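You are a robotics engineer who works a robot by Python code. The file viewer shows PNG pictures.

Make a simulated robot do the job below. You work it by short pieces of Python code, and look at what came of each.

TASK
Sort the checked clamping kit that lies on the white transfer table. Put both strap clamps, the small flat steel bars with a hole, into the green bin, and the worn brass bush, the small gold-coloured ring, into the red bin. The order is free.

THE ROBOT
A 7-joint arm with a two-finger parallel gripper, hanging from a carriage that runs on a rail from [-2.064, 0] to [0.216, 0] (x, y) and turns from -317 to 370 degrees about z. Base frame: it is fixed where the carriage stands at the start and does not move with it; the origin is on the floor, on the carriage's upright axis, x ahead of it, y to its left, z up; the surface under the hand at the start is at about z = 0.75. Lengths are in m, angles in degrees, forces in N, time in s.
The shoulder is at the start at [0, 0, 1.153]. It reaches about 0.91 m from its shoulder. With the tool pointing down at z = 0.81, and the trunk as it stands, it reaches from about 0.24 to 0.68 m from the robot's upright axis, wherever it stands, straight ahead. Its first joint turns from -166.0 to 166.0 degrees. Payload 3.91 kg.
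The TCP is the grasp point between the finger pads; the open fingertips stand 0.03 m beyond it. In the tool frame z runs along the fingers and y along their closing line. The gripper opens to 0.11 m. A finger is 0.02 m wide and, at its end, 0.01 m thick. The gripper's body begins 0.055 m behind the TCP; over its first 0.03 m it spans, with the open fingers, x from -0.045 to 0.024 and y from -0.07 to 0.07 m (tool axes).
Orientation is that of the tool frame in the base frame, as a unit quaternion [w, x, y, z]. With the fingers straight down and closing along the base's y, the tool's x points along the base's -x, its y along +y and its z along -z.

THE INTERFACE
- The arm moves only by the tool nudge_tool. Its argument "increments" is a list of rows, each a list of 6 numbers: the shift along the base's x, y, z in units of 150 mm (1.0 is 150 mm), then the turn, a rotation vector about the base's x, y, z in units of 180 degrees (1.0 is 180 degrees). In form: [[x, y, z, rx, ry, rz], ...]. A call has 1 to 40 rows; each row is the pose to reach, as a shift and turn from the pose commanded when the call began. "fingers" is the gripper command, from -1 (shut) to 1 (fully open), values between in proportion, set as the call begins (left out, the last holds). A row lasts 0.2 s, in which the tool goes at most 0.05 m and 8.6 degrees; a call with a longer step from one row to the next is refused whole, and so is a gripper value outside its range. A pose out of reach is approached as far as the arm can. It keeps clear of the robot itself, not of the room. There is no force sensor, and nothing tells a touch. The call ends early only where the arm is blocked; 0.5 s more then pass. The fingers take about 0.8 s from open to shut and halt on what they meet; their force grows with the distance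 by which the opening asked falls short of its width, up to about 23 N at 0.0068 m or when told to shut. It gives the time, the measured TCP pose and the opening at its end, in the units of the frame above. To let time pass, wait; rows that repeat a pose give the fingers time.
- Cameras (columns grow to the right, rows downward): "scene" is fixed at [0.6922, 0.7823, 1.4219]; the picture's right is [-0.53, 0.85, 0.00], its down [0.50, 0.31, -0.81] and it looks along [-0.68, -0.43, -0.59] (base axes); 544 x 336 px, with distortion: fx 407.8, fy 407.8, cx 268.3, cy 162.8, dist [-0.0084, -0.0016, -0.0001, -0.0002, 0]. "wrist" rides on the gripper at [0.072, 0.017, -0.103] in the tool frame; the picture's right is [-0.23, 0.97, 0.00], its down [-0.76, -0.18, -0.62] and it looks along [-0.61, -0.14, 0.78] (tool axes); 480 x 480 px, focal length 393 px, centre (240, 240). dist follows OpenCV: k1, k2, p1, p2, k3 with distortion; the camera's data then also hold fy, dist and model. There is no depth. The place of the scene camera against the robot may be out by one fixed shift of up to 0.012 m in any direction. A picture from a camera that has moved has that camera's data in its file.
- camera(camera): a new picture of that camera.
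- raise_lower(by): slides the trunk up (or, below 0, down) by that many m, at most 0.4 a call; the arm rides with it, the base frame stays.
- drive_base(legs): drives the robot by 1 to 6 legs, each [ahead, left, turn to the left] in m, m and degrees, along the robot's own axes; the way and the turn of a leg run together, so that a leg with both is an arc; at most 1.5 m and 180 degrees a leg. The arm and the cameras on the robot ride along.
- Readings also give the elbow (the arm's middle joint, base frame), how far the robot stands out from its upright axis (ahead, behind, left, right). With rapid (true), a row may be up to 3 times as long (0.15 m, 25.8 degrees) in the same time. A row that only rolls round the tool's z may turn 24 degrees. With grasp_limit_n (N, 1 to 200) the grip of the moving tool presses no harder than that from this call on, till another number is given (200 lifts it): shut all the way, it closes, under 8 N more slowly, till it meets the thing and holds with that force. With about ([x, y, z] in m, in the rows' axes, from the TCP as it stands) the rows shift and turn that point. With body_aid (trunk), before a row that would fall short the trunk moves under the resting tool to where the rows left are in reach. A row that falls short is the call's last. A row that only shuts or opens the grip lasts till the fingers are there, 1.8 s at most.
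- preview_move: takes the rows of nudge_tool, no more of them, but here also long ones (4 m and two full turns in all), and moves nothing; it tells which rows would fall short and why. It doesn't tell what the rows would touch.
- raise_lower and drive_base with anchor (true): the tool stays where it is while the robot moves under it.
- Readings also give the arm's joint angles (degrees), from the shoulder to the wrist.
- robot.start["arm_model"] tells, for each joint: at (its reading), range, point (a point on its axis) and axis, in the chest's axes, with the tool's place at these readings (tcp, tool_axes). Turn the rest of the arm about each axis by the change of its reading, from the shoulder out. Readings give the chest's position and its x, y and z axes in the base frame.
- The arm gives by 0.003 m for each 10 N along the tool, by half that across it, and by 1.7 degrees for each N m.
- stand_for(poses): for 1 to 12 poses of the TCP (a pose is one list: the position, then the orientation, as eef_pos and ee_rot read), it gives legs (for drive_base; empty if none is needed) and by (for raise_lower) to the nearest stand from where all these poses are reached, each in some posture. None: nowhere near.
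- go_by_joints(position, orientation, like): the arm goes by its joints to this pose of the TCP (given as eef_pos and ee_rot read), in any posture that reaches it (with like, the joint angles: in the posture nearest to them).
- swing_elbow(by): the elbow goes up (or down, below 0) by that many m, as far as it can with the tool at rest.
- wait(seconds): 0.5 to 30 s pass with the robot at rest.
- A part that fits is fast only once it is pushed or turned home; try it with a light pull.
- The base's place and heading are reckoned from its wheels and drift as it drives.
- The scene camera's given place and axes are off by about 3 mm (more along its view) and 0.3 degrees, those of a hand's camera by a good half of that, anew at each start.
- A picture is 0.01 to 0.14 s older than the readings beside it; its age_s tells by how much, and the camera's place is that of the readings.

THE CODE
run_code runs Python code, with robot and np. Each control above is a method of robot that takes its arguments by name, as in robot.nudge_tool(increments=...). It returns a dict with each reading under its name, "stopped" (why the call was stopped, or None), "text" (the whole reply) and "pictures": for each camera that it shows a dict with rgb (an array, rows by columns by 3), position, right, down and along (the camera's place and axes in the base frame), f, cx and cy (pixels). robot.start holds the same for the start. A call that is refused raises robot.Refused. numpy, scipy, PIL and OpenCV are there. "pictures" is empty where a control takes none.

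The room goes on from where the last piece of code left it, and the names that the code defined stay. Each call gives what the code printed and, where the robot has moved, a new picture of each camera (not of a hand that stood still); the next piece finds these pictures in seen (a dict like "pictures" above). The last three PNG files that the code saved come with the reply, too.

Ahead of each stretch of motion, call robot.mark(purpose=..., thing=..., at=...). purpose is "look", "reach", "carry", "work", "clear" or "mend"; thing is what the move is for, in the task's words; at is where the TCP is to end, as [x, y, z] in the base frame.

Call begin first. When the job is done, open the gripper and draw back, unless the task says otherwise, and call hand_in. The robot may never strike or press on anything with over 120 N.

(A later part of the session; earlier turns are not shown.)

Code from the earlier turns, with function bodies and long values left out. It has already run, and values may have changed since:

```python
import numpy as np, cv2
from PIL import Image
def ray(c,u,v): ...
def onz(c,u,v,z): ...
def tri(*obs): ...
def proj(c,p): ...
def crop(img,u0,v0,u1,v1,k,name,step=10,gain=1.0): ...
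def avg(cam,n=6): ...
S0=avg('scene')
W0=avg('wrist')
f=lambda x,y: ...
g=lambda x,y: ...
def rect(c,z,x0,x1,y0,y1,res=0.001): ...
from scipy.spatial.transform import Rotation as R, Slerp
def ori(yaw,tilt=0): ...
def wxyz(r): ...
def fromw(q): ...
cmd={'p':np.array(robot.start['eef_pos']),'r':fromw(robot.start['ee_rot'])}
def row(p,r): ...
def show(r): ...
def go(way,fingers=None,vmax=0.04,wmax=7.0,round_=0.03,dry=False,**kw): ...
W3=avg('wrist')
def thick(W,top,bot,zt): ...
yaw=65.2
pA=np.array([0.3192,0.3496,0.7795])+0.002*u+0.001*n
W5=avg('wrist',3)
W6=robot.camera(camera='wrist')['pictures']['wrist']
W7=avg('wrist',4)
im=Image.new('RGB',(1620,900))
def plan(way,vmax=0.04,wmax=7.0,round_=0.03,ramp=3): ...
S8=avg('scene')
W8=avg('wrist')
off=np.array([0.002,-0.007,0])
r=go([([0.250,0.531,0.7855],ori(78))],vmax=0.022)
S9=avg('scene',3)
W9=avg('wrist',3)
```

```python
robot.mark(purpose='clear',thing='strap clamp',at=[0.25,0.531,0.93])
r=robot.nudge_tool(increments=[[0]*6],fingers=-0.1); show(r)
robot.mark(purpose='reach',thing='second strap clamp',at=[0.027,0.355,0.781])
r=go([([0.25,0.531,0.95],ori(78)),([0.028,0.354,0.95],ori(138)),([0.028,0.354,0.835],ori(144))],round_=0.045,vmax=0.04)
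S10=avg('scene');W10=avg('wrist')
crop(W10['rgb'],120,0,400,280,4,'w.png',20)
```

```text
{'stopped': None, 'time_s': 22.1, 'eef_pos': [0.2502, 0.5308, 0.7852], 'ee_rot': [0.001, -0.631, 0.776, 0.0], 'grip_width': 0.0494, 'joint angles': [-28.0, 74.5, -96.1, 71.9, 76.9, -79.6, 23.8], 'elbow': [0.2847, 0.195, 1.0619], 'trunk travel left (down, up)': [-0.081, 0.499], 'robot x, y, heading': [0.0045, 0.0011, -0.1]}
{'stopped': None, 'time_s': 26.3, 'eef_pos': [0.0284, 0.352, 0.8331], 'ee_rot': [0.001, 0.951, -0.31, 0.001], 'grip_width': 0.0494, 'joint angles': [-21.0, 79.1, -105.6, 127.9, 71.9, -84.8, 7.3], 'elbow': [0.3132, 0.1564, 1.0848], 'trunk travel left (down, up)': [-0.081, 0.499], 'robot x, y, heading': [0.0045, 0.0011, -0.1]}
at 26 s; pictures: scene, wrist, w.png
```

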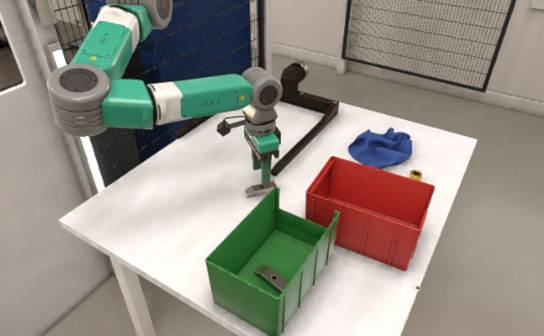

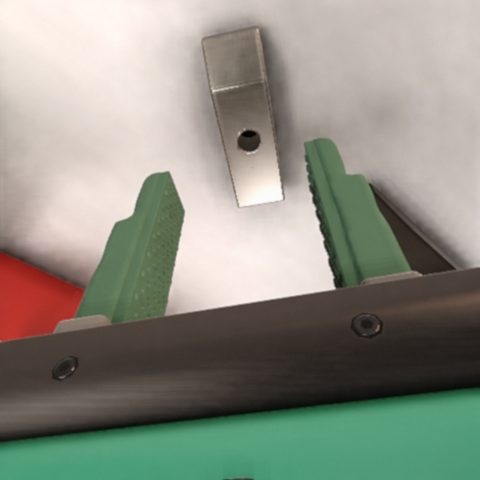

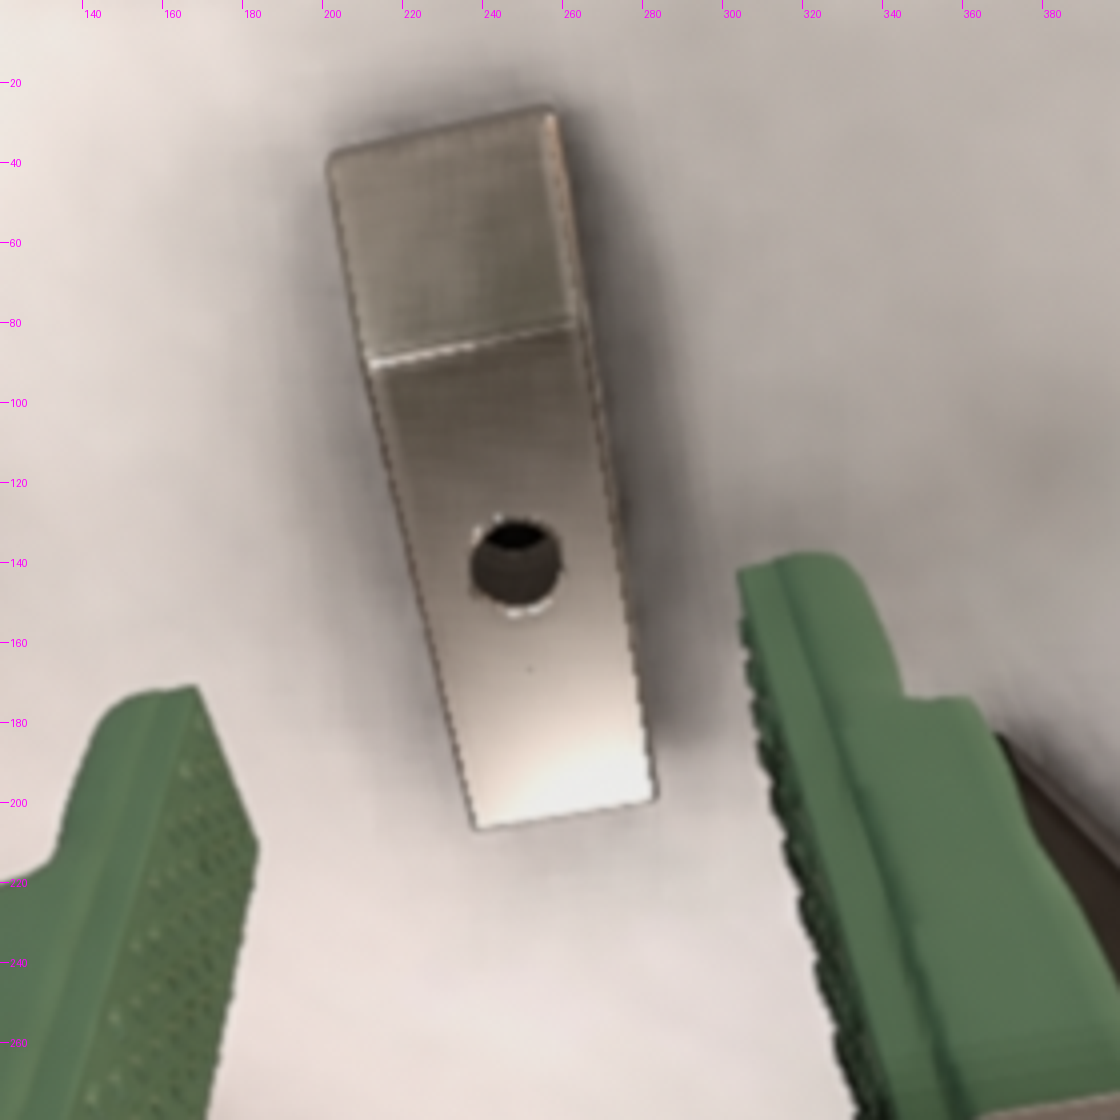

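```python
q=[onz(W10,u,v,0.764) for u,v in [(263.5,79.5),(284,199.3),(238,207),(211,91),(248.5,140.5)]]
print(np.array(q))
d=(q[1]+q[2]-q[0]-q[3])/2; yaw=np.degrees(np.arctan2(d[1],d[0])); print('yaw',yaw,'len',np.linalg.norm(d),'w',np.linalg.norm(q[1]-q[2]),np.linalg.norm(q[0]-q[3]))
assert 138<yaw<152
u=d/np.linalg.norm(d);n=np.array([-u[1],u[0],0])
pB=q[4]+0.003*u+0.001*n; pB[2]=0.780; print(pB)
robot.mark(purpose='reach',thing='second strap clamp',at=[float(x) for x in pB])
r=go([(pB,ori(yaw))],vmax=0.02)
r=robot.nudge_tool(increments=[[0]*6],fingers=-1); show(r)
W11=avg('wrist',3)
im=Image.new('RGB',(1080,900))
for i,w in enumerate((W5,W11)): im.paste(crop(w['rgb'],140,20,320,320,3,None,20,1.2),(540*i,0))
im.save('w.png')
```

```text
[[ 0.0358  0.3296  0.764 ]
 [-0.0134  0.367   0.764 ]
 [ 0.0017  0.3864  0.764 ]
 [ 0.0499  0.3481  0.764 ]
 [ 0.0223  0.3546  0.764 ]]
yaw 142.15257856626553 len 0.061666688079532066 w 0.024559815416468192 0.02317639910649429
[0.0194 0.3557 0.78  ]
{'stopped': None, 'time_s': 28.0, 'eef_pos': [0.0189, 0.3564, 0.781], 'ee_rot': [0.001, 0.946, -0.323, -0.001], 'grip_width': 0.0496, 'joint angles': [-22.8, 75.0, -111.6, 123.7, 65.5, -81.2, 9.0], 'elbow': [0.2994, 0.1622, 1.0516], 'trunk travel left (down, up)': [-0.081, 0.499], 'robot x, y, heading': [0.0045, 0.0011, -0.1]}
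{'stopped': None, 'time_s': 28.7, 'eef_pos': [0.0188, 0.3563, 0.7811], 'ee_rot': [0.001, 0.946, -0.323, -0.001], 'grip_width': 0.0246, 'joint angles': [-22.8, 75.0, -111.6, 123.7, 65.5, -81.2, 9.1], 'elbow': [0.2994, 0.1622, 1.0516], 'trunk travel left (down, up)': [-0.081, 0.499], 'robot x, y, heading': [0.0045, 0.0011, -0.1]}
at 29 s; pictures: scene, wrist, w.png
```

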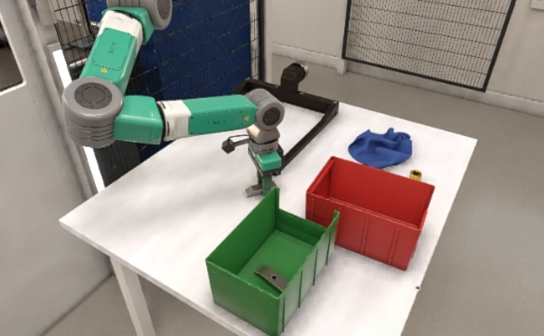

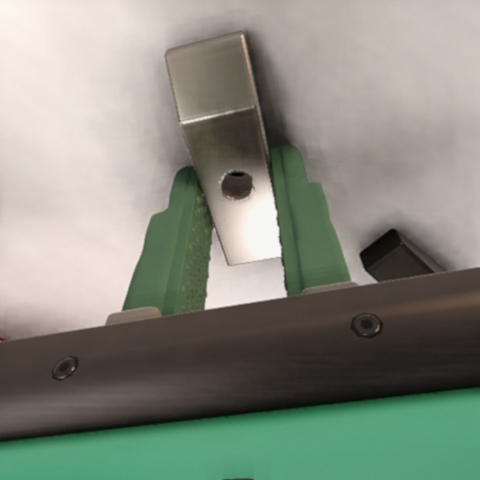

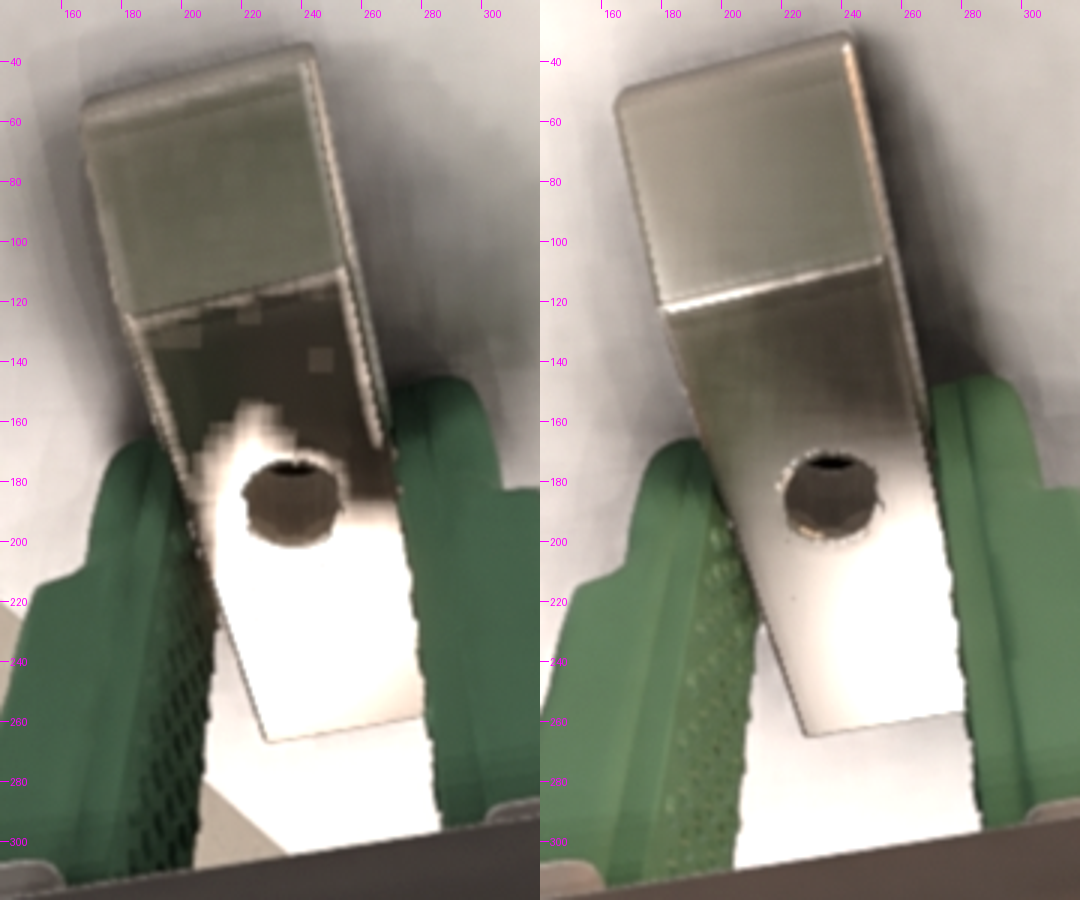

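```python
print('low wall',tri((S0,*f(838,625)),(W0,*g(610,160))))
robot.mark(purpose='carry',thing='second strap clamp',at=[0.2,0.531,0.785])
r=go([([pB[0],pB[1],0.945],ori(136)),([0.2,0.531,0.95],ori(82)),([0.2,0.531,0.92],ori(79))],round_=0.045,vmax=0.021,wmax=6)
S12=avg('scene',3);W12=avg('wrist',3)
crop(W12['rgb'],0,0,480,340,3,'w.png',20,1.5)
```

```text
low wall (array([0.1248, 0.4589, 0.8185]), [0.0039, 0.0039])
{'stopped': None, 'time_s': 34.2, 'eef_pos': [0.1998, 0.532, 0.9194], 'ee_rot': [0.0, -0.635, 0.773, 0.0], 'grip_width': 0.0246, 'joint angles': [-27.9, 84.3, -88.6, 84.3, 84.1, -90.9, 33.2], 'elbow': [0.2954, 0.198, 1.1244], 'trunk travel left (down, up)': [-0.081, 0.499], 'robot x, y, heading': [0.0045, 0.0011, -0.1]}
at 34 s; pictures: scene, wrist, w.png
```

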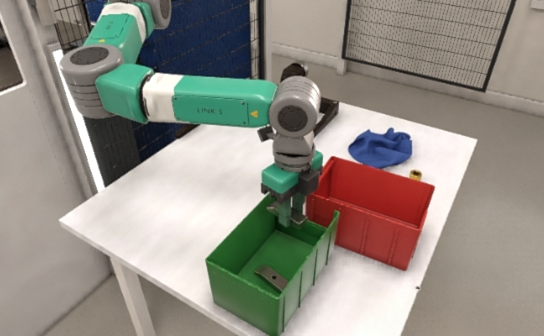

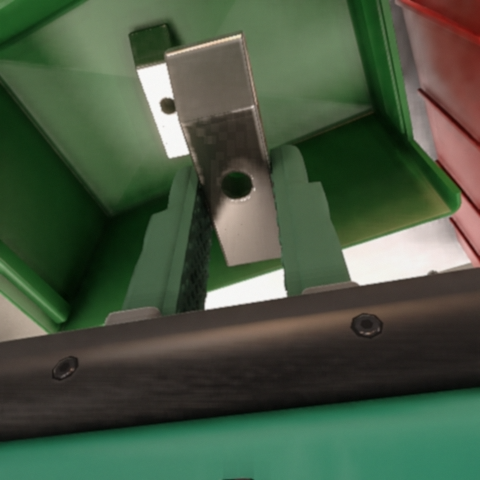

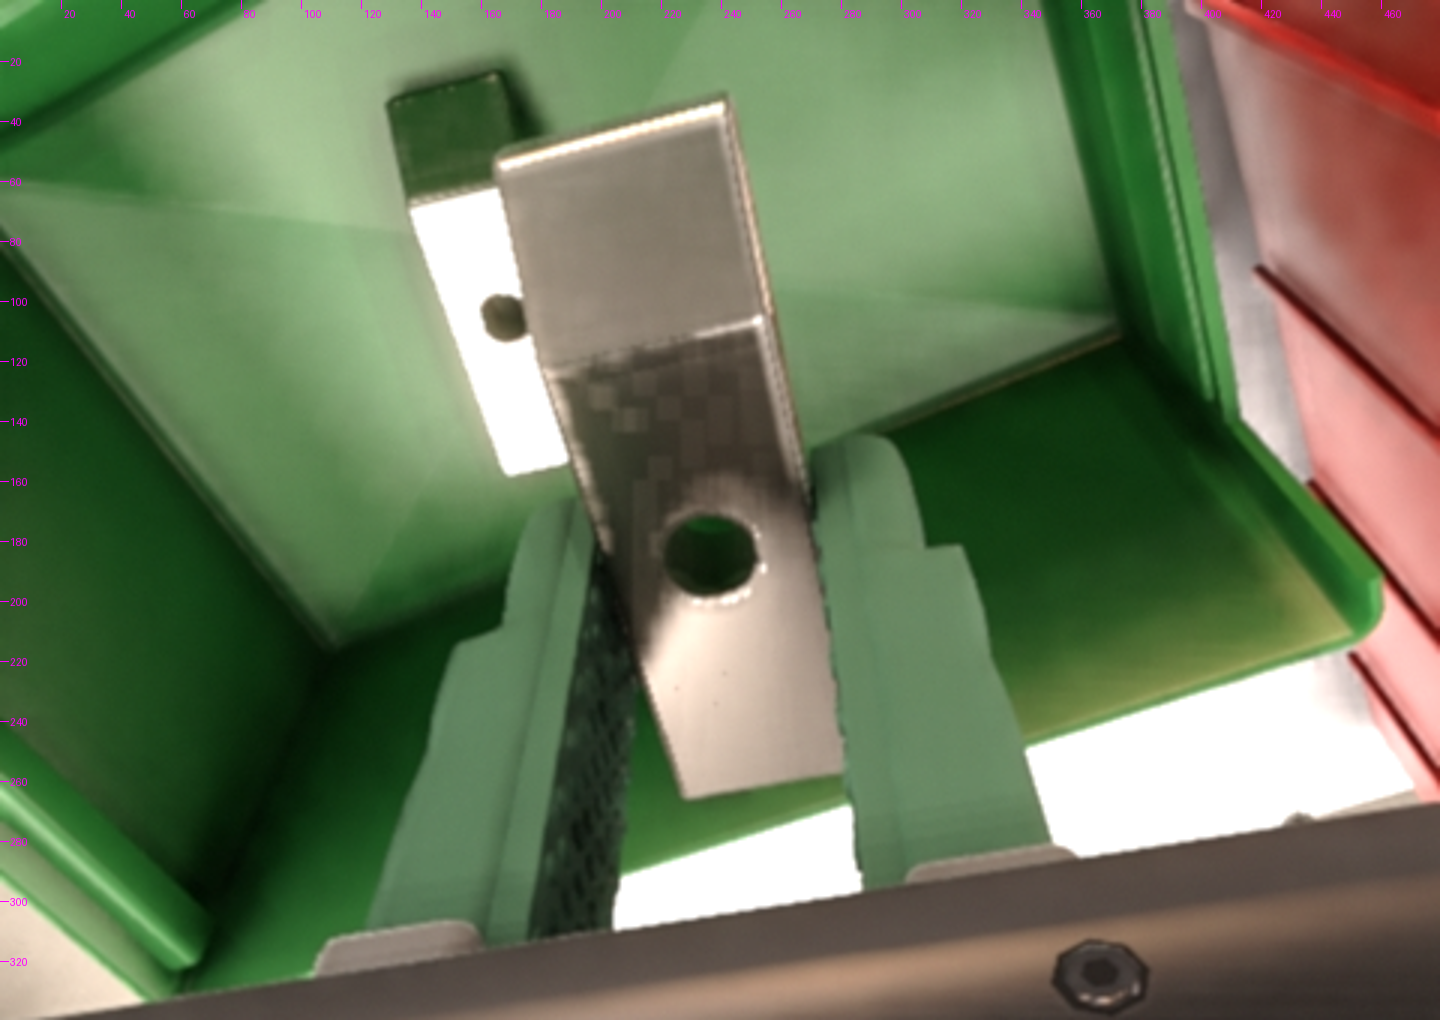

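```python
print('A in bin',onz(W12,168,105.5,0.768))
r=go([([0.199,0.531,0.785],ori(79))],vmax=0.022)
W13=avg('wrist',2)
for y in (0.66,0.67,0.68,0.69):
    for z in (0.785,0.85):
        print(y,z,robot.preview_move(increments=[row([0.2,0.531,0.95],ori(79)),row([0.0,y,0.93],ori(170)),row([0.0,y,z],ori(180))])['text'])
for t in (-15,-10,10,15):
    print(t,ori(108,t).apply([0,0,1]),robot.preview_move(increments=[row([0.2,0.531,0.95],ori(79)),row([-0.215,0.667,0.93],ori(108,t)),row([-0.215,0.667,0.785],ori(108,t))])['text'])
```

```text
A in bin [0.2515 0.5275 0.768 ]
{'stopped': None, 'time_s': 36.3, 'eef_pos': [0.199, 0.5305, 0.7852], 'ee_rot': [0.0, -0.635, 0.773, 0.0], 'grip_width': 0.0246, 'joint angles': [-29.5, 73.6, -96.3, 77.9, 75.0, -80.7, 30.7], 'elbow': [0.2789, 0.2008, 1.0569], 'trunk travel left (down, up)': [-0.081, 0.499], 'robot x, y, heading': [0.0045, 0.0011, -0.1]}
0.66 0.785 every row is in reach
0.66 0.85 every row is in reach
0.67 0.785 every row is in reach
0.67 0.85 every row is in reach
0.68 0.785 every row is in reach
0.68 0.85 every row is in reach
0.69 0.785 would fall short: row 3 (row 3: the arm is stretched; short by 0.024 m and 2.0 degrees; the last pose is in reach with the trunk moved by -0.05 m; with body_aid the robot looks for a place from which the rows are in reach)
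0.69 0.85 every row is in reach
-15 [-0.08    0.2462 -0.9659] every row is in reach
-10 [-0.0537  0.1651 -0.9848] every row is in reach
10 [ 0.0537 -0.1651 -0.9848] would fall short: row 2, 3 (row 2: the arm is stretched; short by 0.05 m and 3.0 degrees; no clear posture reaches the last pose from here; with body_aid the robot looks for a place from which the rows are in reach)
15 [ 0.08   -0.2462 -0.9659] would fall short: row 2, 3 (row 2: the arm is stretched; short by 0.073 m and 6.0 degrees; no clear posture reaches the last pose from here; with body_aid the robot looks for a place from which the rows are in reach)
at 36 s; pictures: scene, wrist
```

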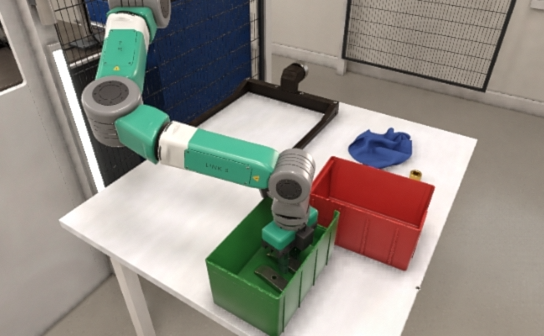

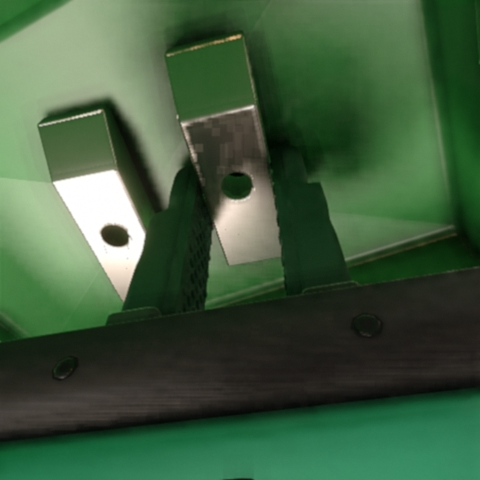

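```python
robot.mark(purpose='clear',thing='second strap clamp',at=[0.199,0.531,0.94])
r=robot.nudge_tool(increments=[[0]*6],fingers=-0.2); show(r)
robot.mark(purpose='reach',thing='brass bush',at=[-0.217,0.667,0.785])
r=go([([0.199,0.531,0.955],ori(79)),([-0.005,0.662,0.955],ori(180))],round_=0.045,vmax=0.04,wmax=7.5)
S14=avg('scene');W14=avg('wrist')
crop(W14['rgb'],0,0,480,340,3,'w.png',20,1.2)
```

```text
{'stopped': None, 'time_s': 36.9, 'eef_pos': [0.199, 0.5305, 0.7853], 'ee_rot': [0.0, -0.635, 0.773, 0.0], 'grip_width': 0.0436, 'joint angles': [-29.4, 73.6, -96.3, 78.0, 75.0, -80.7, 30.7], 'elbow': [0.2778, 0.2012, 1.0566], 'trunk travel left (down, up)': [-0.081, 0.499], 'robot x, y, heading': [0.0045, 0.0011, -0.1]}
{'stopped': None, 'time_s': 41.6, 'eef_pos': [-0.0038, 0.6611, 0.9548], 'ee_rot': [0.0, 1.0, 0.0, -0.001], 'grip_width': 0.0436, 'joint angles': [-64.9, 89.3, -87.3, 51.8, 87.9, -91.7, -63.3], 'elbow': [0.1179, 0.3387, 1.1531], 'trunk travel left (down, up)': [-0.081, 0.499], 'robot x, y, heading': [0.0045, 0.0011, -0.1]}
at 42 s; pictures: scene, wrist, w.png
```

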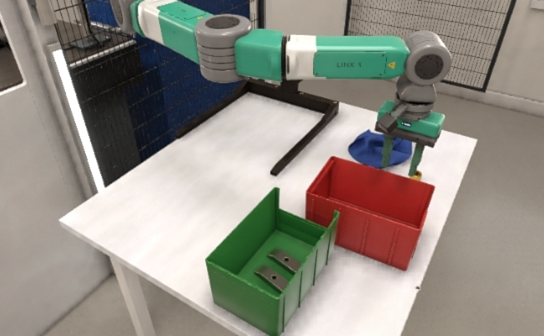

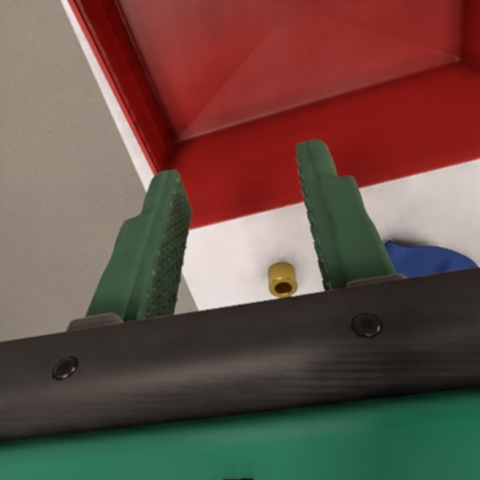

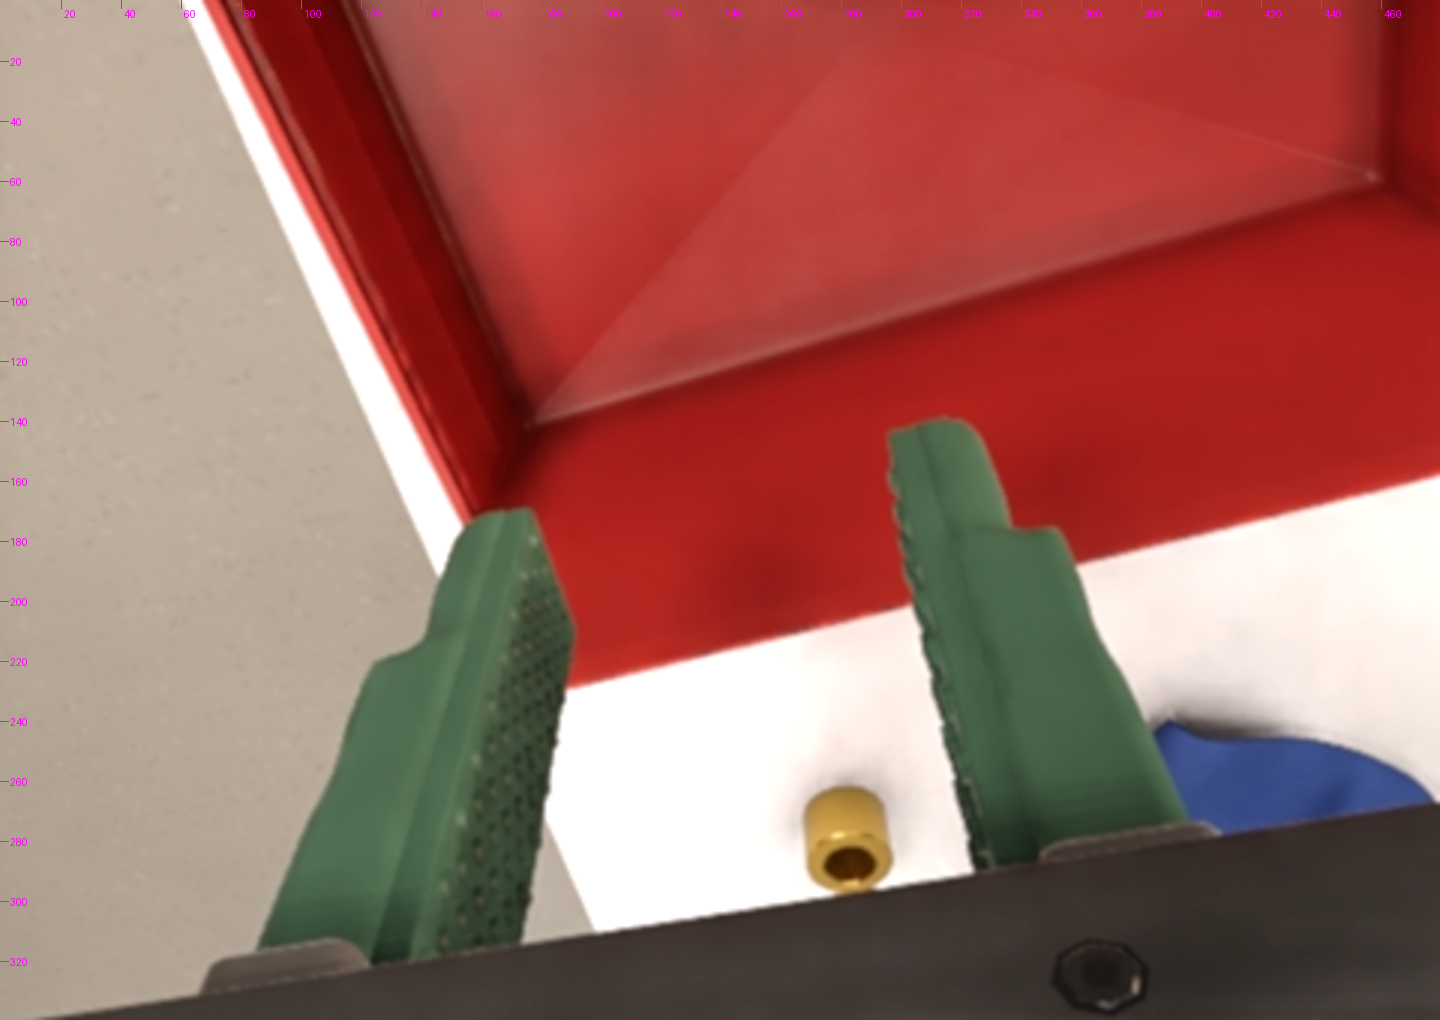

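```python
for z in (0.772,0.776,0.78): print(z,onz(W14,282.7,286.7,z),np.linalg.norm(onz(W14,268,288,z)-onz(W14,297.3,285,z)),onz(S0,415.5,173,z))
print('near foot',onz(W14,281,261.5,0.75))
print('red floor',onz(W14,175,142,0.754),onz(W14,461,60,0.754))
print('red rim',onz(W14,189,229,0.877),onz(W14,478,158,0.877),onz(W0,*g(729,113),0.877),onz(W0,*g(1090,2),0.877))
robot.mark(purpose='reach',thing='brass bush',at=[-0.213,0.668,0.785])
r=robot.drive_base(legs=[[-0.2,0,0]]); show(r); print(r['text'])
S15=avg('scene');W15=avg('wrist')
crop(W15['rgb'],140,0,400,240,4,'w.png',20,1.0)
```

```text
0.772 [-0.2256  0.6674  0.772 ] 0.030288453646259202 [-0.2208  0.6626  0.772 ]
0.776 [-0.2215  0.6671  0.776 ] 0.029866020541011527 [-0.2152  0.6633  0.776 ]
0.78 [-0.2174  0.6668  0.78  ] 0.029443587435763856 [-0.2096  0.6641  0.78  ]
near foot [-0.2106  0.6649  0.75  ]
red floor [-0.0559  0.7285  0.754 ] [-0.0427  0.505   0.754 ]
red rim [-0.0588  0.7046  0.877 ] [-0.0491  0.5477  0.877 ] [0.1025 0.5117 0.877 ] [0.096  0.6386 0.877 ]
{'stopped': None, 'time_s': 43.0, 'eef_pos': [-0.2096, 0.6622, 0.9564], 'ee_rot': [-0.001, 1.0, 0.0, -0.001], 'grip_width': 0.0436, 'joint angles': [-64.9, 89.3, -87.3, 51.9, 87.9, -91.7, -63.2], 'elbow': [-0.0832, 0.3386, 1.15], 'trunk travel left (down, up)': [-0.077, 0.503], 'robot x, y, heading': [-0.1992, -0.0029, 0.3]}
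time_s: 43.0
eef_pos: [-0.2096, 0.6622, 0.9564]
ee_rot: [-0.001, 1.0, 0.0, -0.001]
grip_width: 0.0436
joint angles: [-64.9, 89.3, -87.3, 51.9, 87.9, -91.7, -63.2]
elbow: [-0.0832, 0.3386, 1.15]
trunk travel left (down, up): [-0.077, 0.503]
robot x, y, heading: [-0.1992, -0.0029, 0.3]
stands out: [0.29, 0.096, 0.718, 0.094]
chest position: [-0.203, -0.0004, 1.1547]
chest axes: [[1.0, 0.0016, -0.0015], [-0.0016, 1.0, 0.0], [0.0015, 0.0, 1.0]]
at 43 s; pictures: scene, wrist, w.png
```

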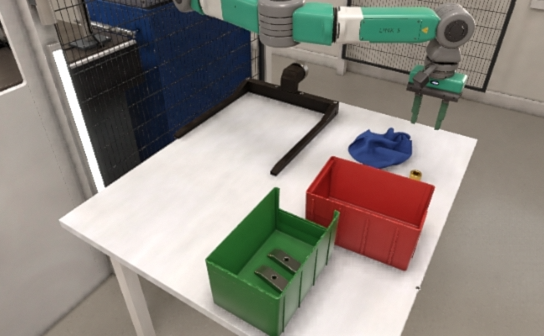

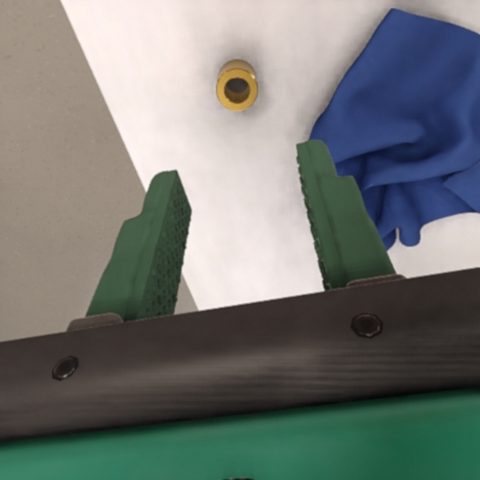

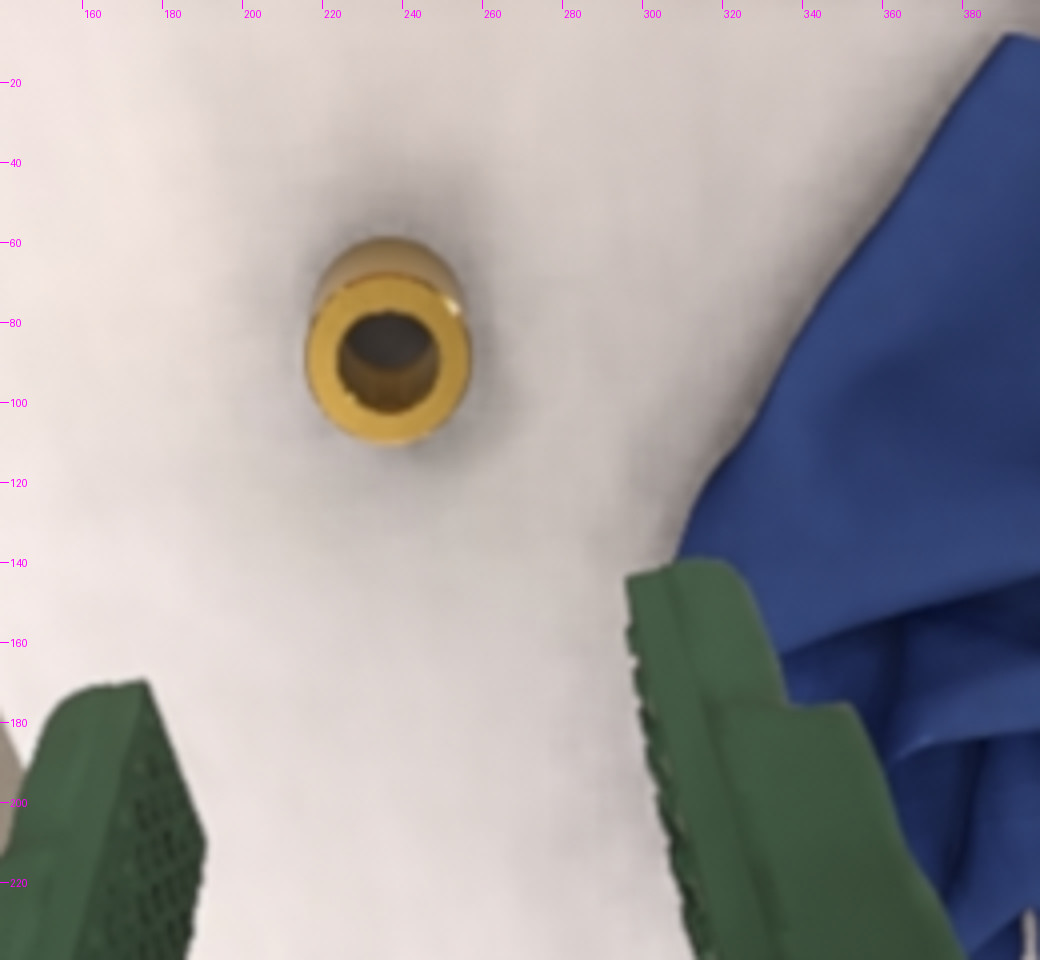

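```python
cmd['p'],cmd['r']=np.array(r['eef_pos']),fromw(r['ee_rot'])
print(tri((W14,282.7,286.7),(W15,236.6,89.6)))
for z in (0.772,0.776,0.78): print(z,onz(W15,236.6,89.6,z),np.linalg.norm(onz(W15,215.6,89.6,z)-onz(W15,257.4,89.6,z)))
print('foot near',onz(W15,237,58.5,0.75),'cloth',onz(W15,392,8,0.755),onz(W15,315,123,0.755),onz(W15,345,70,0.755))
pC=onz(W15,236.6,89.6,0.775)+[0,-0.001,0]; pC[2]=0.785
robot.mark(purpose='reach',thing='brass bush',at=[float(x) for x in pC])
r=go([([pC[0],pC[1],0.87],ori(180)),(pC,ori(180))],fingers=0.1,vmax=0.03)
if r:
    W16=avg('wrist',3); crop(W16['rgb'],100,60,380,320,4,'w.png',20,1.0)
```

```text
(array([-0.2229,  0.667 ,  0.7747]), [0.0002, 0.0002])
0.772 [-0.2237  0.667   0.772 ] 0.029925752291166063
0.776 [-0.2224  0.6667  0.776 ] 0.029508523259570905
0.78 [-0.2212  0.6664  0.78  ] 0.029091294227975635
foot near [-0.2088  0.6633  0.75  ] cloth [-0.2003  0.554   0.755 ] [-0.2687  0.6133  0.755 ] [-0.2333  0.5874  0.755 ]
{'stopped': None, 'time_s': 45.2, 'eef_pos': [-0.2205, 0.665, 0.7841], 'ee_rot': [0.0, 1.0, 0.0, 0.0], 'grip_width': 0.0607, 'joint angles': [-72.4, 75.2, -90.1, 37.8, 80.9, -78.3, -68.8], 'elbow': [-0.135, 0.3391, 1.0663], 'trunk travel left (down, up)': [-0.077, 0.503], 'robot x, y, heading': [-0.1992, -0.0029, 0.3]}
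at 45 s; pictures: scene, wrist, w.png
```

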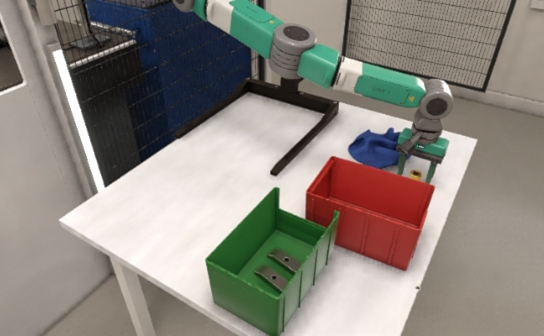

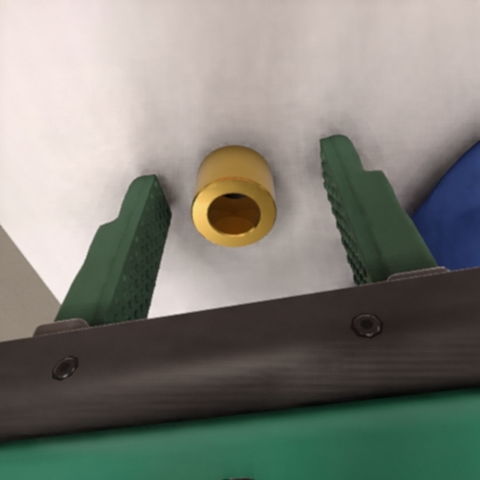

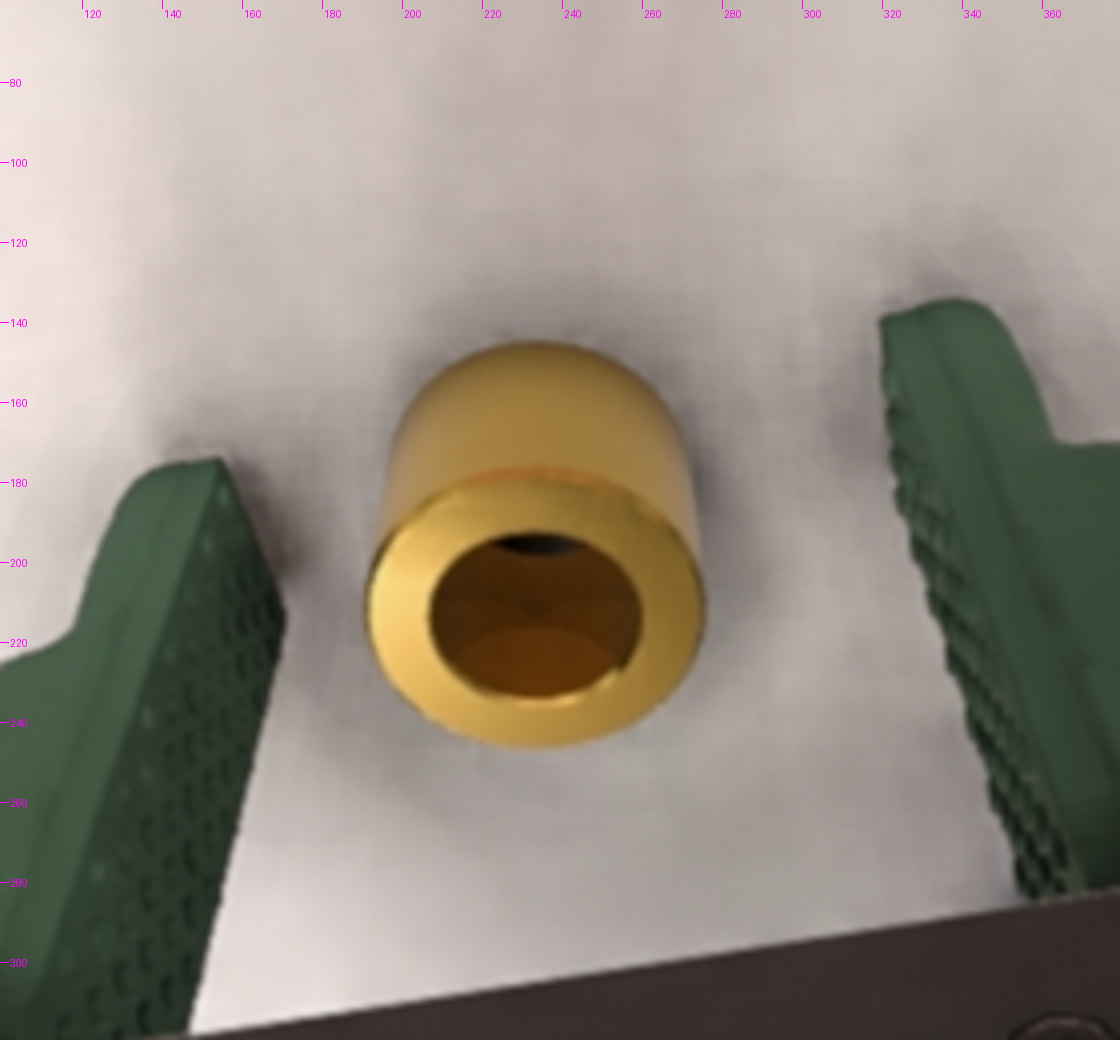

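```python
b=onz(W16,233.3,212.5,0.775); print(b, b-np.array(r['eef_pos']))
assert np.abs((b-np.array(r['eef_pos']))[:2]).max()<0.004
r=robot.nudge_tool(increments=[[0]*6],fingers=-1); show(r)
assert 0.025<r['grip_width']<0.032
W17=avg('wrist',2)
robot.mark(purpose='carry',thing='brass bush',at=[0.013,0.61,0.788])
r=go([([pC[0],pC[1],0.95],ori(180)),([0.013,0.61,0.955],ori(173)),([0.013,0.61,0.925],ori(172))],round_=0.045,vmax=0.022)
S18=avg('scene',3);W18=avg('wrist',3)
crop(W18['rgb'],0,0,480,340,3,'w.png',20,1.2)
```

```text
[-0.2233  0.6669  0.775 ] [-0.0028  0.0019 -0.0091]
{'stopped': None, 'time_s': 45.7, 'eef_pos': [-0.2206, 0.6652, 0.7855], 'ee_rot': [0.0, 1.0, 0.0, 0.0], 'grip_width': 0.0291, 'joint angles': [-72.4, 75.2, -90.0, 37.6, 80.9, -78.3, -68.9], 'elbow': [-0.135, 0.3391, 1.0663], 'trunk travel left (down, up)': [-0.077, 0.503], 'robot x, y, heading': [-0.1992, -0.0029, 0.3]}
{'stopped': None, 'time_s': 50.8, 'eef_pos': [0.0164, 0.6106, 0.9236], 'ee_rot': [0.001, 0.998, -0.067, 0.0], 'grip_width': 0.0291, 'joint angles': [-41.8, 85.6, -87.5, 58.0, 85.1, -89.9, -72.4], 'elbow': [0.0387, 0.2644, 1.1345], 'trunk travel left (down, up)': [-0.077, 0.503], 'robot x, y, heading': [-0.1992, -0.0029, 0.3]}
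at 51 s; pictures: scene, wrist, w.png
```

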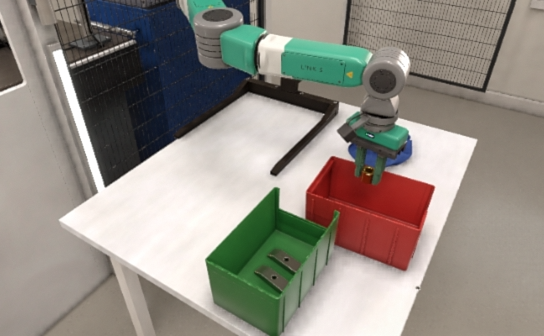

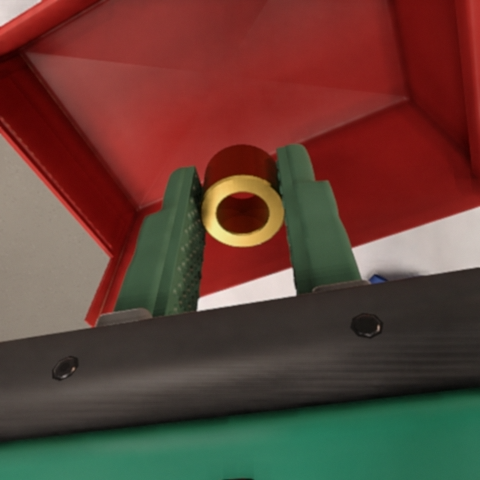

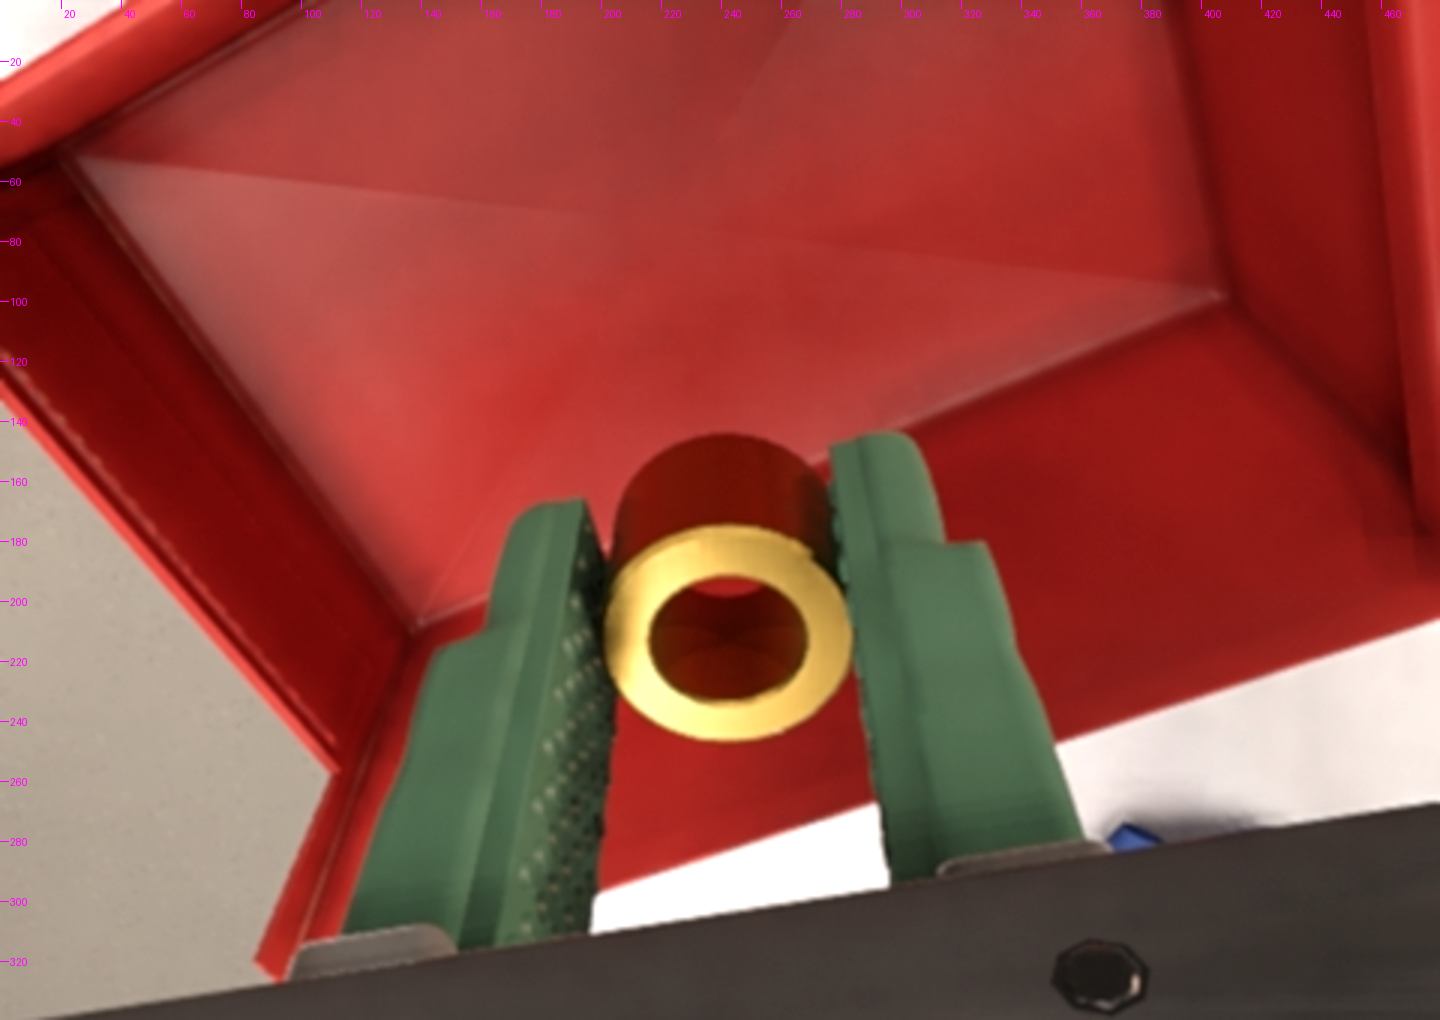

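```python
c1,c2,c3=onz(W18,137,209,0.754),onz(W18,409,98,0.754),onz(W18,19,50,0.754); print(c1,c2,c3)
print('rim',onz(W18,200,296,0.877),onz(W18,478,206,0.877),onz(W18,0,54,0.877),onz(W18,100,0,0.877))
xw=np.interp(0.61,[c2[1],c1[1]],[c2[0],c1[0]]); print(xw)
assert abs(xw+0.049)<0.006
r=go([([xw+0.062-0.002,0.61,0.7895],ori(172))],vmax=0.022)
S19=avg('scene',3);W19=avg('wrist',3)
crop(S19['rgb'],290,100,450,280,6,'c.png',10,1.2)
```

```text
[-0.0556  0.7296  0.754 ] [-0.0421  0.5062  0.754 ] [0.0796 0.7377 0.754 ]
rim [-0.0553  0.6609  0.877 ] [-0.0467  0.5161  0.877 ] [0.0842 0.6756 0.877 ] [0.0856 0.6328 0.877 ]
-0.048343569127907327
{'stopped': None, 'time_s': 53.0, 'eef_pos': [0.0145, 0.6101, 0.7886], 'ee_rot': [0.001, 0.998, -0.067, 0.0], 'grip_width': 0.0291, 'joint angles': [-45.7, 74.5, -90.9, 48.6, 78.9, -79.2, -76.6], 'elbow': [0.0116, 0.2709, 1.0662], 'trunk travel left (down, up)': [-0.081, 0.499], 'robot x, y, heading': [-0.1992, -0.0029, 0.3]}
at 53 s; pictures: scene, wrist, c.png
```

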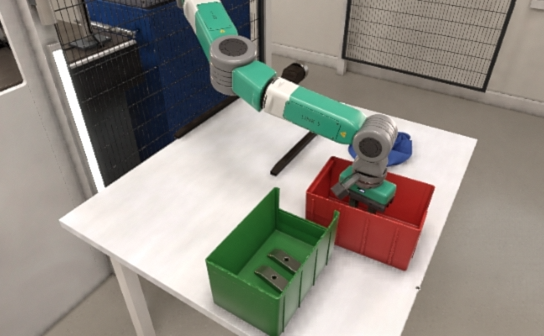

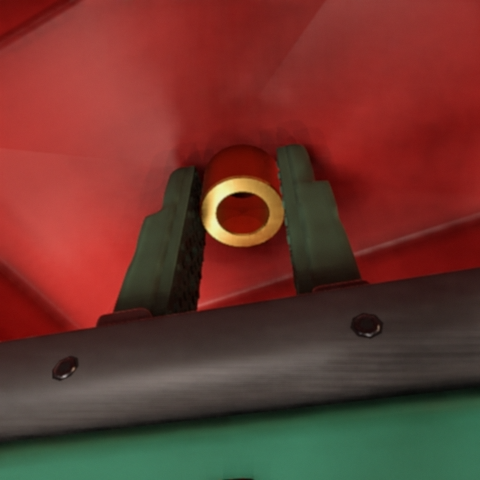

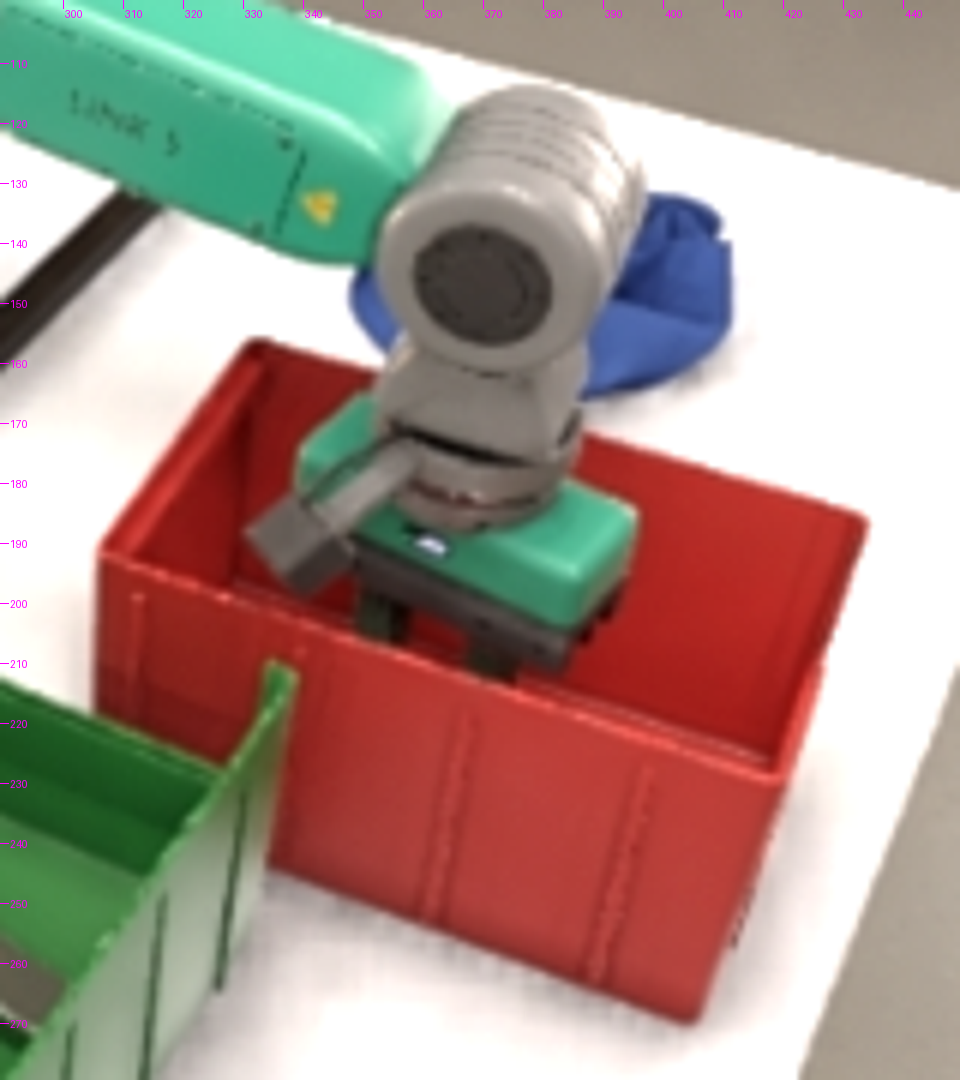

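```python
robot.mark(purpose='clear',thing='brass bush',at=[0.014,0.61,1.0])
r=robot.nudge_tool(increments=[[0]*6],fingers=-0.1); show(r)
r=go([(cmd['p']+[0,0,0.21],ori(172))],fingers=1.0,vmax=0.04)
S20=avg('scene');W20=avg('wrist',3)
im=Image.new('RGB',(1088,1344))
im.paste(Image.fromarray(S0['rgb']).resize((1088,672),Image.BICUBIC),(0,0));im.paste(Image.fromarray(S20['rgb']).resize((1088,672),Image.BICUBIC),(0,672));im.save('c.png')
```

```text
{'stopped': None, 'time_s': 53.5, 'eef_pos': [0.0145, 0.6099, 0.7882], 'ee_rot': [0.001, 0.998, -0.067, 0.0], 'grip_width': 0.0491, 'joint angles': [-45.7, 74.4, -90.9, 48.7, 78.8, -79.2, -76.6], 'elbow': [0.0116, 0.2709, 1.0662], 'trunk travel left (down, up)': [-0.081, 0.499], 'robot x, y, heading': [-0.1992, -0.0029, 0.3]}
{'stopped': None, 'time_s': 55.7, 'eef_pos': [0.0139, 0.6089, 0.998], 'ee_rot': [0.001, 0.998, -0.067, 0.0], 'grip_width': 0.1097, 'joint angles': [-42.0, 90.5, -82.9, 58.2, 86.8, -96.3, -72.1], 'elbow': [0.0401, 0.2676, 1.1696], 'trunk travel left (down, up)': [-0.081, 0.499], 'robot x, y, heading': [-0.1992, -0.0029, 0.3]}
at 56 s; pictures: scene, wrist, c.png
```

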